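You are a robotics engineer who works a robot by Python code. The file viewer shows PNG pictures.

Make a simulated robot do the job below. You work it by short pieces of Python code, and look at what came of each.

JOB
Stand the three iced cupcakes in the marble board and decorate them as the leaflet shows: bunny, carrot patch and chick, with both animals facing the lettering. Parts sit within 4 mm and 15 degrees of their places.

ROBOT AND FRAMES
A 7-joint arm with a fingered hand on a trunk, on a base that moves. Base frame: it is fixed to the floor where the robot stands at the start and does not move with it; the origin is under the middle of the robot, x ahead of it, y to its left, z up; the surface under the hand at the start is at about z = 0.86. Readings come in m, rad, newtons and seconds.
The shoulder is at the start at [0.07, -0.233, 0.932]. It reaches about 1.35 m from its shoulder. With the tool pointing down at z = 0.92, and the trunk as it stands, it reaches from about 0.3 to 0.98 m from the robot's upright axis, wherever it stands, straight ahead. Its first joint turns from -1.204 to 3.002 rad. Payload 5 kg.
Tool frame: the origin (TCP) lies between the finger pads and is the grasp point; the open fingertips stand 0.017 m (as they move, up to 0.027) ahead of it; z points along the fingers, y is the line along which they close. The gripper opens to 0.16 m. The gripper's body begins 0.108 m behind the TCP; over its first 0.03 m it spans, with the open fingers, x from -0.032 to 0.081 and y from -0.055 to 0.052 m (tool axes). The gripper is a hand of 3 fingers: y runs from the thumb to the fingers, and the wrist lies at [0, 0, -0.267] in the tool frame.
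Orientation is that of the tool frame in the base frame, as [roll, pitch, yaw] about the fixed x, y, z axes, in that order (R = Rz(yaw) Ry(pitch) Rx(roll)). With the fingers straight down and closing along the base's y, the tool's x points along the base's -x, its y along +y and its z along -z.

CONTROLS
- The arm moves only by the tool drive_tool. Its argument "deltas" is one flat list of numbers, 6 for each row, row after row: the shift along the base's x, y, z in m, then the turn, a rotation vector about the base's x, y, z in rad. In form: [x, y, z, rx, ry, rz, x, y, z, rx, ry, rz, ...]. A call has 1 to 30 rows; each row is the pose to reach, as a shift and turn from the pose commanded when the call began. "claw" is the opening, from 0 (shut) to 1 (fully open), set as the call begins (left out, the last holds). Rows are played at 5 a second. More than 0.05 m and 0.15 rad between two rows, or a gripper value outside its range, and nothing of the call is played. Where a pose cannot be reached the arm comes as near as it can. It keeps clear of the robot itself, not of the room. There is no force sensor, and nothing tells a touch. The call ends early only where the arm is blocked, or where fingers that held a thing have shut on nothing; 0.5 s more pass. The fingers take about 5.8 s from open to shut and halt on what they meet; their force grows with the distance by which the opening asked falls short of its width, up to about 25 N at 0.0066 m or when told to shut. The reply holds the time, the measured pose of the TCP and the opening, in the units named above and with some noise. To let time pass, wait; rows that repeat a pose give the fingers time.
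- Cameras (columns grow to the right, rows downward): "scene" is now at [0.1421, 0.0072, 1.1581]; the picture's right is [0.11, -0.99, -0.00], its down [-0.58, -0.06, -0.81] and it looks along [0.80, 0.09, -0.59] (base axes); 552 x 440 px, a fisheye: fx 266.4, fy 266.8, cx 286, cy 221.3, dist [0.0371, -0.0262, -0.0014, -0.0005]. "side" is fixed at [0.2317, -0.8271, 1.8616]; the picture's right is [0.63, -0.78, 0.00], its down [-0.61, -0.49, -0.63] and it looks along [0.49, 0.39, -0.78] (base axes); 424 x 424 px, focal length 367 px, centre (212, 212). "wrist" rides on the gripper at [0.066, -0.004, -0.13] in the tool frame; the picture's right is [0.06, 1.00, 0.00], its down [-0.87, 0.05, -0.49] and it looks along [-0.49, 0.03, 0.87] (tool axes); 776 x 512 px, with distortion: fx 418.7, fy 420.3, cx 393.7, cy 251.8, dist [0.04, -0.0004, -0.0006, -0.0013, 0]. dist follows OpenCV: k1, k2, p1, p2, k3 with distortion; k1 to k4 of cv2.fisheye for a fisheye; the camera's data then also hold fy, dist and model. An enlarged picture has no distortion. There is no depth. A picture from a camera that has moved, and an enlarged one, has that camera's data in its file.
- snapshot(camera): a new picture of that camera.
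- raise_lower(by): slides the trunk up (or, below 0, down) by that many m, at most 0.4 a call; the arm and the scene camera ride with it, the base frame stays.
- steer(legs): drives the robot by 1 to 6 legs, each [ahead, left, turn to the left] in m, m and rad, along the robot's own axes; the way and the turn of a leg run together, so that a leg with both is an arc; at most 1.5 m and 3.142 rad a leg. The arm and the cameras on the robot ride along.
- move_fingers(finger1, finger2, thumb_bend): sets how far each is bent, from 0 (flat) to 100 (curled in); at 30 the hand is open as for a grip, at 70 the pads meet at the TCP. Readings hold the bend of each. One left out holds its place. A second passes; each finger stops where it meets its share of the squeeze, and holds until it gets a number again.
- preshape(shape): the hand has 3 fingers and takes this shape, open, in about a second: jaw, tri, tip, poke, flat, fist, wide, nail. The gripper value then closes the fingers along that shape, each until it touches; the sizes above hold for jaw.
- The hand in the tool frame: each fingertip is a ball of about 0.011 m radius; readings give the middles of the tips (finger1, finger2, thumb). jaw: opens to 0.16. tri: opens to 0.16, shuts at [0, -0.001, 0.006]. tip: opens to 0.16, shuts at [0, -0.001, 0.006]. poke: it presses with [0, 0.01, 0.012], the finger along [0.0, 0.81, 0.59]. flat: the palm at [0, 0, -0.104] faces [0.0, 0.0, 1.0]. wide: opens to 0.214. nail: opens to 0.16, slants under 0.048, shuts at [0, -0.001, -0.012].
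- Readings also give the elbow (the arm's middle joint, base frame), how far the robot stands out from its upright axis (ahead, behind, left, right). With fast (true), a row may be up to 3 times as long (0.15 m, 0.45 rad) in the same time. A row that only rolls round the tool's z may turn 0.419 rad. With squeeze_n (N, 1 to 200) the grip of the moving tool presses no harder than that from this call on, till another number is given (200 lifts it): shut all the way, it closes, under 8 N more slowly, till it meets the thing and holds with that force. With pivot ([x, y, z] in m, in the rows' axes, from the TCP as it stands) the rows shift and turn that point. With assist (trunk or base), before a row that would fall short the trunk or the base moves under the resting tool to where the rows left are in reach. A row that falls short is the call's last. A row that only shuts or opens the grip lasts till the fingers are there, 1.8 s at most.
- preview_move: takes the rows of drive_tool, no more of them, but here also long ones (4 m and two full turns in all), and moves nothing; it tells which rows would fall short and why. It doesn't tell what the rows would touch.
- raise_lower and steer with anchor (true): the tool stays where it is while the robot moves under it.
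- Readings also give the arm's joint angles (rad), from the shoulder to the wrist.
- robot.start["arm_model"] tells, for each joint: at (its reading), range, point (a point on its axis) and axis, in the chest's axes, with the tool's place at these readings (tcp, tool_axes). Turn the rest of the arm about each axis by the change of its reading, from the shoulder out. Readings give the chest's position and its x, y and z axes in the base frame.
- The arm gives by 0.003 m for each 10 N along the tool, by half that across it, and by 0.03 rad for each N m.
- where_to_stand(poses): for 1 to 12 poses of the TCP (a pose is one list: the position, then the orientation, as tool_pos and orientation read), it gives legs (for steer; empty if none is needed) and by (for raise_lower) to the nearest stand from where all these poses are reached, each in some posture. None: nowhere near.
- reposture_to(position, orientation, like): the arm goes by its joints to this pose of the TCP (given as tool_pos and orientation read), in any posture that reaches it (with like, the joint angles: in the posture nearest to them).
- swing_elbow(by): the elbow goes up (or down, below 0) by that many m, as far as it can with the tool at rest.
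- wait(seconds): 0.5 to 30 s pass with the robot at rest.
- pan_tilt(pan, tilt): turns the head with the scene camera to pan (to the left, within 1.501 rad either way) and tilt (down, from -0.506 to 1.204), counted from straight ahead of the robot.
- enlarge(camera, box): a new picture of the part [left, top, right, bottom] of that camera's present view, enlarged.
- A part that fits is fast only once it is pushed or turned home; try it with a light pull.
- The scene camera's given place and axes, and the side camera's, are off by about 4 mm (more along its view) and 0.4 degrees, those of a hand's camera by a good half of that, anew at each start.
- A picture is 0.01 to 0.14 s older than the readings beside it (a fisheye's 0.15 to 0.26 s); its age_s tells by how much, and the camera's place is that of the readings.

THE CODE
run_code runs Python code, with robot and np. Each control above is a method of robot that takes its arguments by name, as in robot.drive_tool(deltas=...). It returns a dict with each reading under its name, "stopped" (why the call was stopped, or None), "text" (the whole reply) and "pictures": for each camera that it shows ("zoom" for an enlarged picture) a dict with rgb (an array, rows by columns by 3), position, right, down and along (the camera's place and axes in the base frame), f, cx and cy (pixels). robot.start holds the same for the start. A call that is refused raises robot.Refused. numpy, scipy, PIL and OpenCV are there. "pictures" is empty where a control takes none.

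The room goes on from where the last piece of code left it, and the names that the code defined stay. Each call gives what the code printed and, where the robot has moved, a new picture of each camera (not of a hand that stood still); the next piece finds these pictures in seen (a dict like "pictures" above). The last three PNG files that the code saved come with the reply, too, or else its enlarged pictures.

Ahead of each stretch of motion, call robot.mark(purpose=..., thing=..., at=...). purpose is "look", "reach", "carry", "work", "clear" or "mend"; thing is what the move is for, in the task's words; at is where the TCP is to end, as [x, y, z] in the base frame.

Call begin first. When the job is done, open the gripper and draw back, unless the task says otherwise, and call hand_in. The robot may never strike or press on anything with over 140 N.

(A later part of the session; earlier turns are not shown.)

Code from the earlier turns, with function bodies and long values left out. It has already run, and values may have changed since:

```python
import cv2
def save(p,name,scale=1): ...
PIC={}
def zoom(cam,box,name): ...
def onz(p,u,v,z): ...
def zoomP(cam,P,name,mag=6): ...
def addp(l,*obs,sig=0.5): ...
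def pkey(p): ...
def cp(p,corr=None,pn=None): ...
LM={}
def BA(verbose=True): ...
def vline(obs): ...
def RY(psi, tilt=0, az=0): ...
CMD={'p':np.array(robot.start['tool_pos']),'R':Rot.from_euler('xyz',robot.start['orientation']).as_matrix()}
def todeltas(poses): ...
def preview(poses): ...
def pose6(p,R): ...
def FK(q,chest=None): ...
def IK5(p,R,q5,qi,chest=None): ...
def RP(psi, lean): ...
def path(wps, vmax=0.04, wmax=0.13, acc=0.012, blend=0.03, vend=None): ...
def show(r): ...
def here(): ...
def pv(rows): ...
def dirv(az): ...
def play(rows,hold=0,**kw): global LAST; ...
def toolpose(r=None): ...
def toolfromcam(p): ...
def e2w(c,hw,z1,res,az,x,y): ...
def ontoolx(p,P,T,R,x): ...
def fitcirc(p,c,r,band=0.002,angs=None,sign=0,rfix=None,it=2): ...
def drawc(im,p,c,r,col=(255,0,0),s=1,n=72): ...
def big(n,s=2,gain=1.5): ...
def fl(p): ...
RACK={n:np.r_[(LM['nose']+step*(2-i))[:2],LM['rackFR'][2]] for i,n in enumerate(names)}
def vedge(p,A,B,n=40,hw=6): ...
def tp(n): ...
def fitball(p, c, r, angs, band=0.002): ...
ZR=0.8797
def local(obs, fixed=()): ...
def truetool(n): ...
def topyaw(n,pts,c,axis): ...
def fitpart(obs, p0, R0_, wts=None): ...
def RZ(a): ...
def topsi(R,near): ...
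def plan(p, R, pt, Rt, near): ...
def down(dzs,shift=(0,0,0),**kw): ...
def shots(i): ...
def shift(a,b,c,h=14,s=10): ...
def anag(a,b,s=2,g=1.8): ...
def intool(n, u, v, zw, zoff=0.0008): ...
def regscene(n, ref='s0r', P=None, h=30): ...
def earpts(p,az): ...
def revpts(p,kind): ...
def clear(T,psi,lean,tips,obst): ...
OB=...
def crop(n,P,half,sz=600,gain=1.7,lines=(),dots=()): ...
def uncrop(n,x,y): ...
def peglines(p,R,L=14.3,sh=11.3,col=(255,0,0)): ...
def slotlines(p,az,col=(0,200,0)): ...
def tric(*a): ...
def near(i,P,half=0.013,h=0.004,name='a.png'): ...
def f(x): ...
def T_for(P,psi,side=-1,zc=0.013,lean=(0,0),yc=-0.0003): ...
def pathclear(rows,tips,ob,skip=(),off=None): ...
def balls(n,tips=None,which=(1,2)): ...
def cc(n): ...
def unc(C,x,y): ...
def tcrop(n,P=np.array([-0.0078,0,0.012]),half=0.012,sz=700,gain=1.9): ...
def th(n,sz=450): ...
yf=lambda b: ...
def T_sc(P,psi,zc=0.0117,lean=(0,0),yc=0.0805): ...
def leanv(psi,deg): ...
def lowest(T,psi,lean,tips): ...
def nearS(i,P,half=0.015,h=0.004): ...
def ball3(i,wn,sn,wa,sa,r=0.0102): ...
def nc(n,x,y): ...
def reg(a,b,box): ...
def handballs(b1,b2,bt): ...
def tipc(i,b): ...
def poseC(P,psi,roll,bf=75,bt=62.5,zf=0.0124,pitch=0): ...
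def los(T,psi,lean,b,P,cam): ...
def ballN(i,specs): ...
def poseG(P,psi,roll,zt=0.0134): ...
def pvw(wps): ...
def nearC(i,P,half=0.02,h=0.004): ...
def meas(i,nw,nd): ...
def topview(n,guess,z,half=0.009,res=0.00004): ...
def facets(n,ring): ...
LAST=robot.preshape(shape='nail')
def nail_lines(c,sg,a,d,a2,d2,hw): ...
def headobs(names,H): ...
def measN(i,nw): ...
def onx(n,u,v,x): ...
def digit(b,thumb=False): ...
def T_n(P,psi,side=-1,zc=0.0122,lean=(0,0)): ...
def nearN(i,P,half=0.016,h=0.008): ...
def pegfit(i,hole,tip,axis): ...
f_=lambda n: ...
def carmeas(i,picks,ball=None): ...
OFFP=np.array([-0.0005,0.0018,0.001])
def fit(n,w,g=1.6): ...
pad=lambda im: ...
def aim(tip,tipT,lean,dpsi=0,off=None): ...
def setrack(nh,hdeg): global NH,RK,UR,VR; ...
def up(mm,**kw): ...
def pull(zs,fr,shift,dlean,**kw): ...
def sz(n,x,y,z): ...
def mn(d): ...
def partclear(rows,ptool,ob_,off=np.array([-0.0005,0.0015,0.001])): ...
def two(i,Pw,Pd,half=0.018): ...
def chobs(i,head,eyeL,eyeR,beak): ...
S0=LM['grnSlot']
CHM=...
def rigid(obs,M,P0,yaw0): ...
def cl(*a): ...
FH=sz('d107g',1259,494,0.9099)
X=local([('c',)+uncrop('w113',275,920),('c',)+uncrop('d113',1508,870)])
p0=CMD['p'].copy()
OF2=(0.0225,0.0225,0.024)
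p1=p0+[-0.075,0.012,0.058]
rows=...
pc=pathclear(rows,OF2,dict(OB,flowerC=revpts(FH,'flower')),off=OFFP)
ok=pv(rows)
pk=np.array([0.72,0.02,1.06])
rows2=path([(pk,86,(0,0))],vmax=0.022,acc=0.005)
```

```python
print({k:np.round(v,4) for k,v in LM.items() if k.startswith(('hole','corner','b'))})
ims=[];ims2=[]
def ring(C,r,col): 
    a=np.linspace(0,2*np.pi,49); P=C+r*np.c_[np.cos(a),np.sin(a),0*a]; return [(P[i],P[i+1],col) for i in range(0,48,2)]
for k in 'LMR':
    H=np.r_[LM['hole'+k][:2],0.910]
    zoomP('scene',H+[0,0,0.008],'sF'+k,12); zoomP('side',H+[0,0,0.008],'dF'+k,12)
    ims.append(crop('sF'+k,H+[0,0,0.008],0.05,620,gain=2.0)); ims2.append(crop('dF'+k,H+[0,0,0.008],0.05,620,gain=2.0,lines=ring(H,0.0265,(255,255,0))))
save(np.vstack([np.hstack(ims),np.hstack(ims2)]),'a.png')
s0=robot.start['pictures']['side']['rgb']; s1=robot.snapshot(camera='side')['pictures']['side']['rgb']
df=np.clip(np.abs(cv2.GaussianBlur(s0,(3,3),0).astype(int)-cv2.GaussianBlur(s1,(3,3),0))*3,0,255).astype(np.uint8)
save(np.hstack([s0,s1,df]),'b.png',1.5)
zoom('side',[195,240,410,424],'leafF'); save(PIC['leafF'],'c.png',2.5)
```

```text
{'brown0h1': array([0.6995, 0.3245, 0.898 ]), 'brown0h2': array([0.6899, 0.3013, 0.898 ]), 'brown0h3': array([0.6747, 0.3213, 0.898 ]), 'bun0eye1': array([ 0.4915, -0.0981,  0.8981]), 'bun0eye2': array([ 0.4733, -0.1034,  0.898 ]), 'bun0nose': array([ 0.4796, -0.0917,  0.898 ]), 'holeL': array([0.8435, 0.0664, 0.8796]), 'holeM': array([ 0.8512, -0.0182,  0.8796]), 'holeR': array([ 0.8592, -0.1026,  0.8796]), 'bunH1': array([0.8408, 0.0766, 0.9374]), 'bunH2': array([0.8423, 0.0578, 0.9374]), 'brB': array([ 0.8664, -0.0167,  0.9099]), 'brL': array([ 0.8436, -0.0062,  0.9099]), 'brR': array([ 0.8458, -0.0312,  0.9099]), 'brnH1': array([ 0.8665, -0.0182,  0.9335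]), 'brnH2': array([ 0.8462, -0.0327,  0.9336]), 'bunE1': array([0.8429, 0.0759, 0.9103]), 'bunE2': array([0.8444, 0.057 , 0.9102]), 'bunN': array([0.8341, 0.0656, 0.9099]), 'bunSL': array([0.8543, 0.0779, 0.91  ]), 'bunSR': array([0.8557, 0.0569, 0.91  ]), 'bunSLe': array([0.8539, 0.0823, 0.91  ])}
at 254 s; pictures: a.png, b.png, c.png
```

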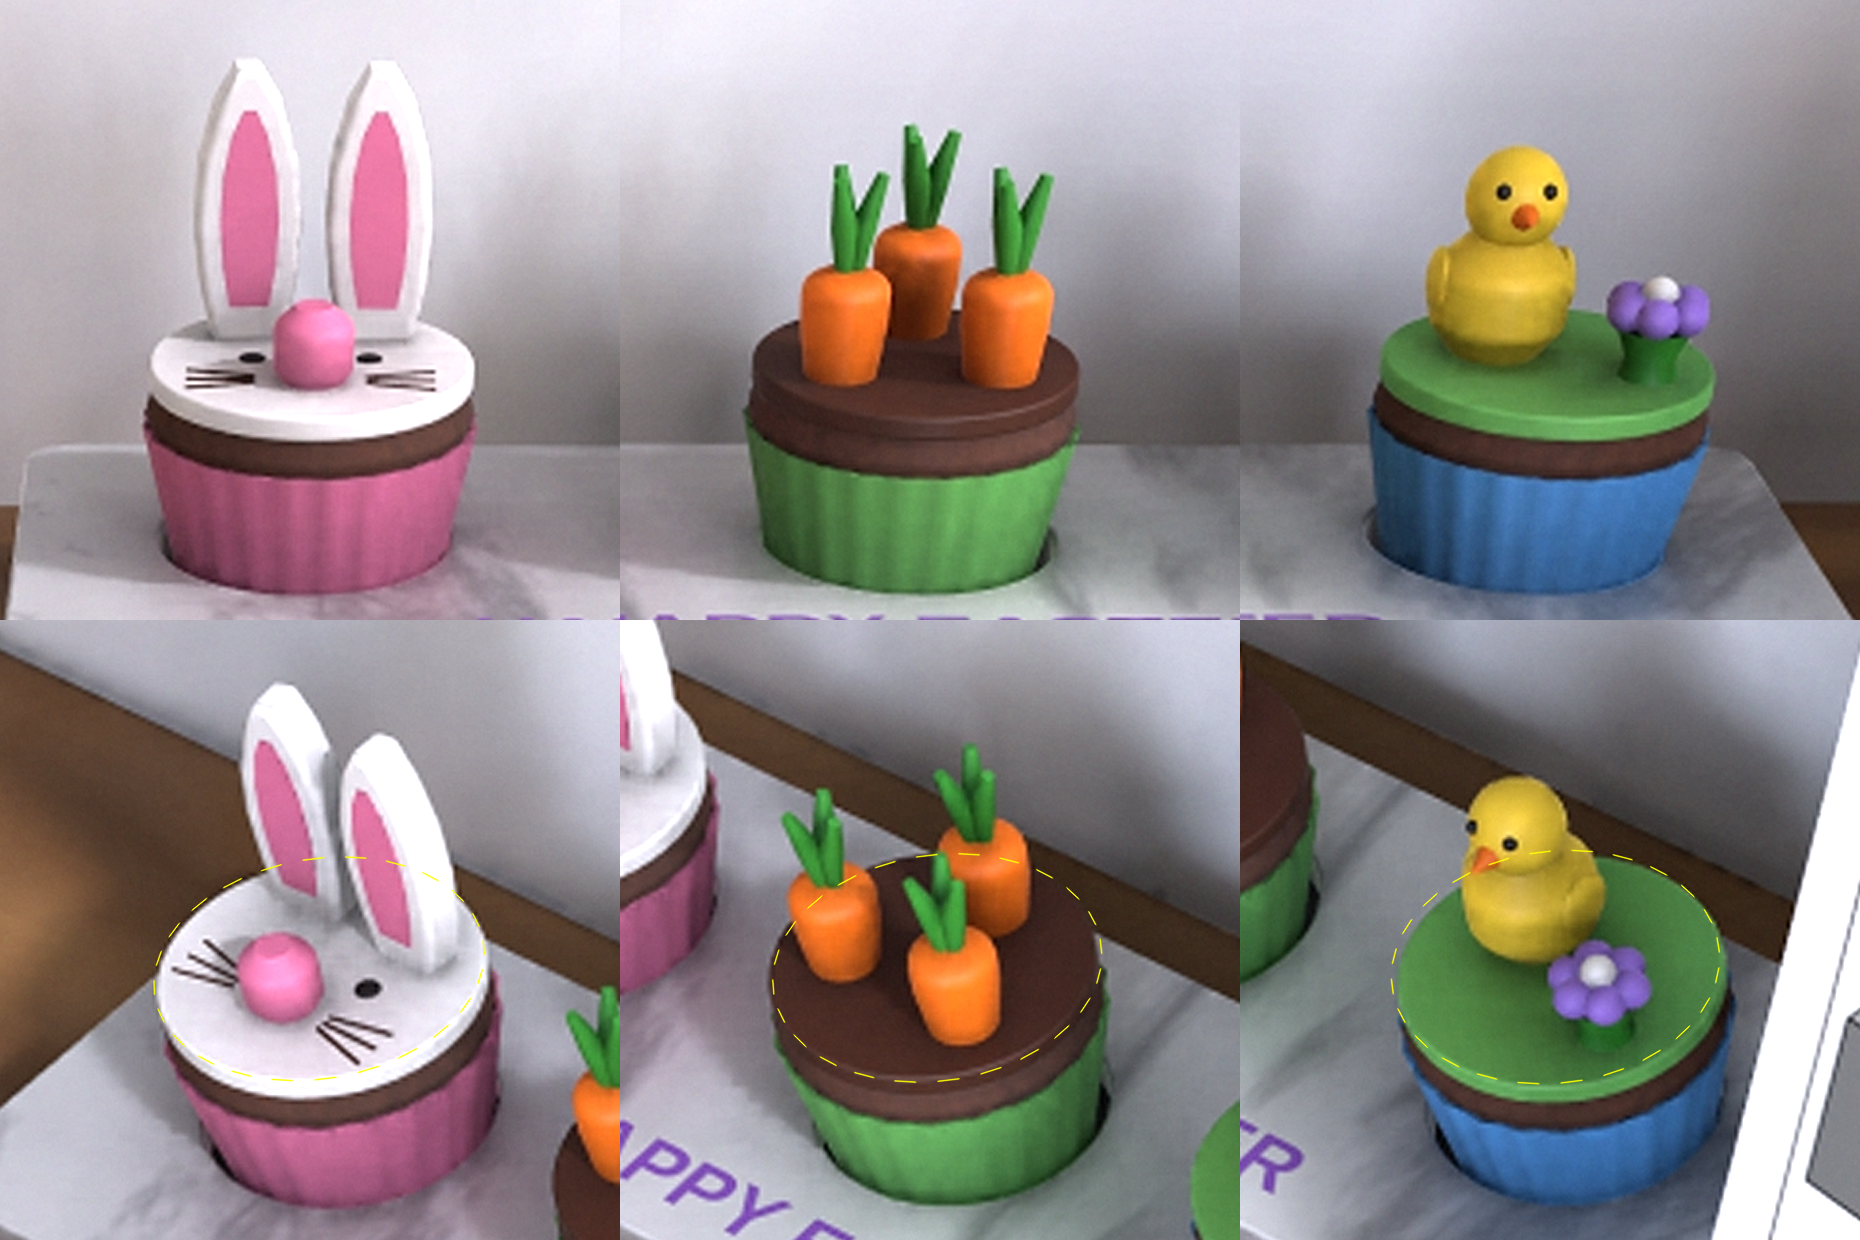

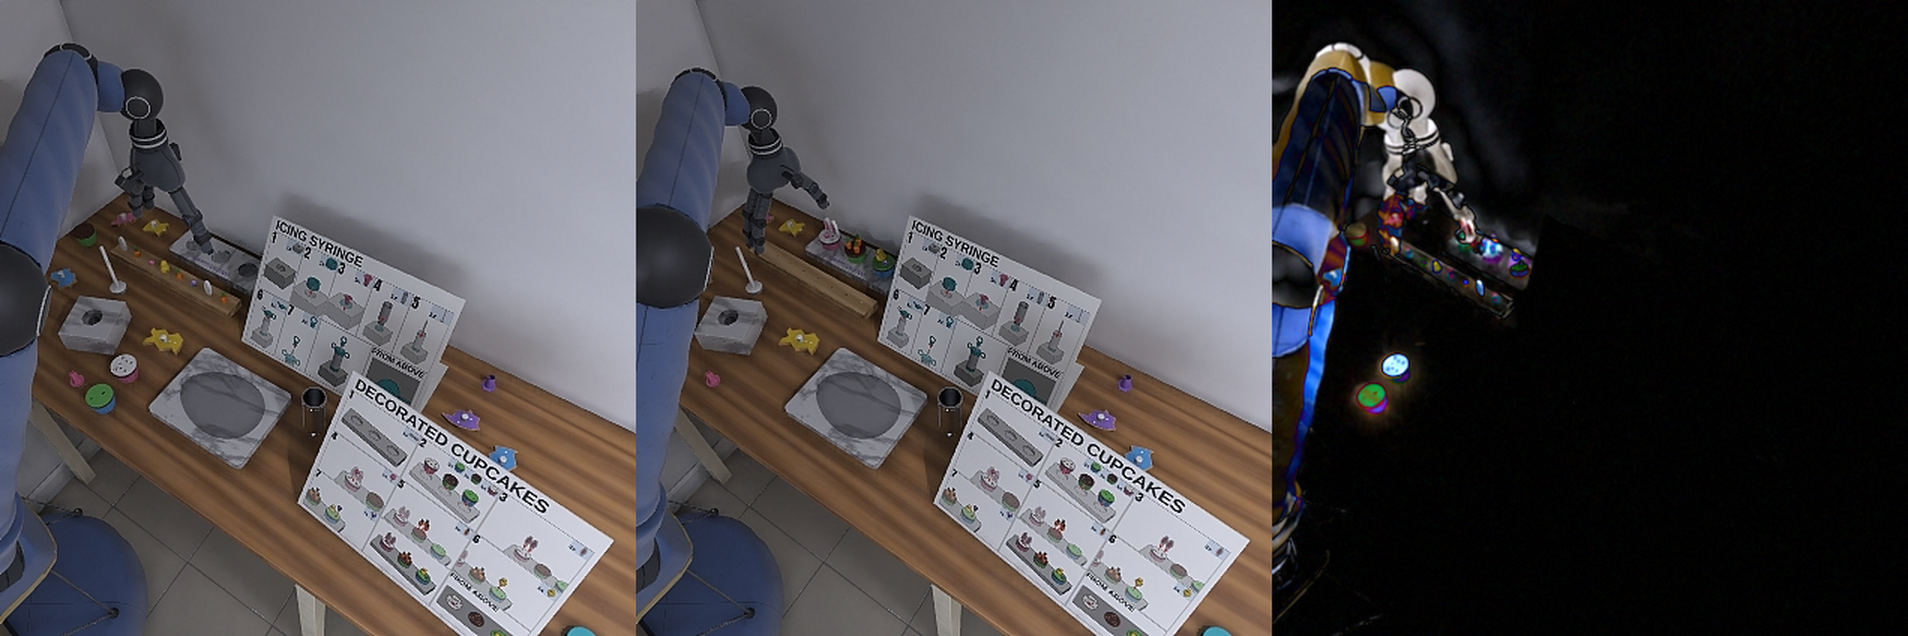

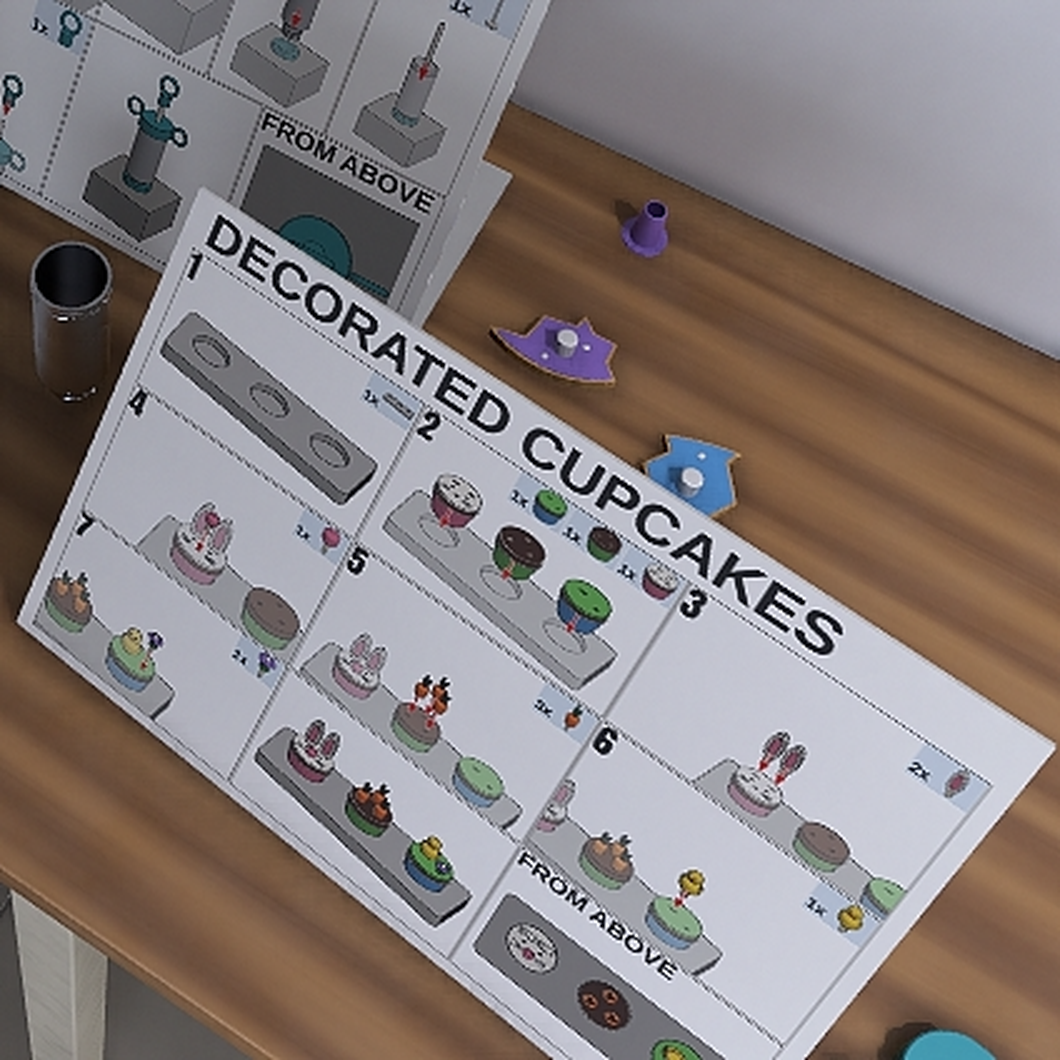

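```python
HM=LM['holeM']; bd=np.degrees(np.arctan2(-(LM['holeL']-LM['holeR'])[0],(LM['holeL']-LM['holeR'])[1])); print('board heading',round(bd,1))
for k,(a,b) in dict(L=((158,988),(491,955)),M=((768,985),(1100,950)),R=((1398,985),(1728,952))).items():
    c=(sz('dF'+k,*a,0.910)+sz('dF'+k,*b,0.910))/2; print(k,'cupcake off its hole, mm',np.round((c-LM['hole'+k])[:2]*1e3,1))
eL=tric(('sFL',247,61),('dFL',280,688))[0]; eR=tric(('sFL',381,63),('dFL',380,738))[0]; print('ears heading',round(np.degrees(np.arctan2(-(eL-eR)[0],(eL-eR)[1])),1),'tips z',eL[2].round(4),eR[2].round(4))
obs=[('eyeR',)+uncrop('sFR',1504,191),('eyeL',)+uncrop('sFR',1550,191),('eyeR',)+uncrop('dFR',1471,827),('eyeL',)+uncrop('dFR',1510,844),('beak',)+uncrop('dFR',1471,875),('head',)+uncrop('sFR',1517,196),('head',)+uncrop('dFR',1517,826)]
P,R,x=rigid(obs,CHM,S0,180+bd); print('chick yaw off',x[5].round(1),'lean',x[3:5].round(1),'base z',P[2].round(4))
print('flower centre above icing mm',round((tric(('sFR',1661,293),('dFR',1598,971))[0][2]-0.9099)*1e3,1))
w=robot.snapshot(camera='wrist')['pictures']['wrist']; z=zoom('wrist',[330,60,410,126],'wFr'); g=cv2.GaussianBlur(z['rgb'].astype(np.float32).sum(2),(0,0),8)[:,200:-200]; v,u=np.unravel_index(g.argmin(),g.shape); print('rack off its first place mm',np.round((onz(cp('wFr'),u+200,v,ZR)-RACK['car2'])[:2]*1e3,1))
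```

```text
board heading 5.3
L cupcake off its hole, mm [-0.1 -1.5]
M cupcake off its hole, mm [-0.5  0.1]
R cupcake off its hole, mm [ 0.3 -1.6]
ears heading 4.3 tips z 0.9533 0.9532
res [('eyeR', 's', 0.15), ('eyeL', 's', 0.31), ('eyeR', 'd', 0.09), ('eyeL', 'd', 0.29), ('beak', 'd', 0.24), ('head', 's', 0.26), ('head', 'd', 0.26)]
chick yaw off 0.8 lean [-2.4  0.3] base z 0.9093
flower centre above icing mm 13.2
rack off its first place mm [ 1.3 -4.4]
at 254 s; pictures: 1138_zoom.png
```

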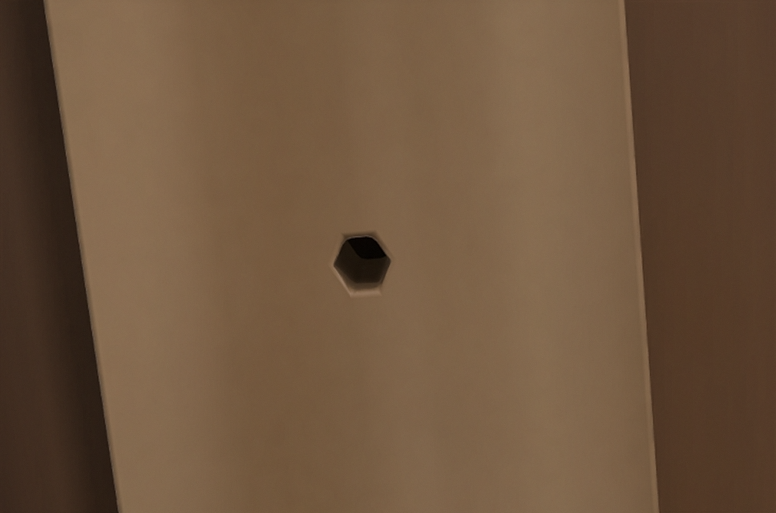

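Request:
hand_in()

```text
Handed in.
```

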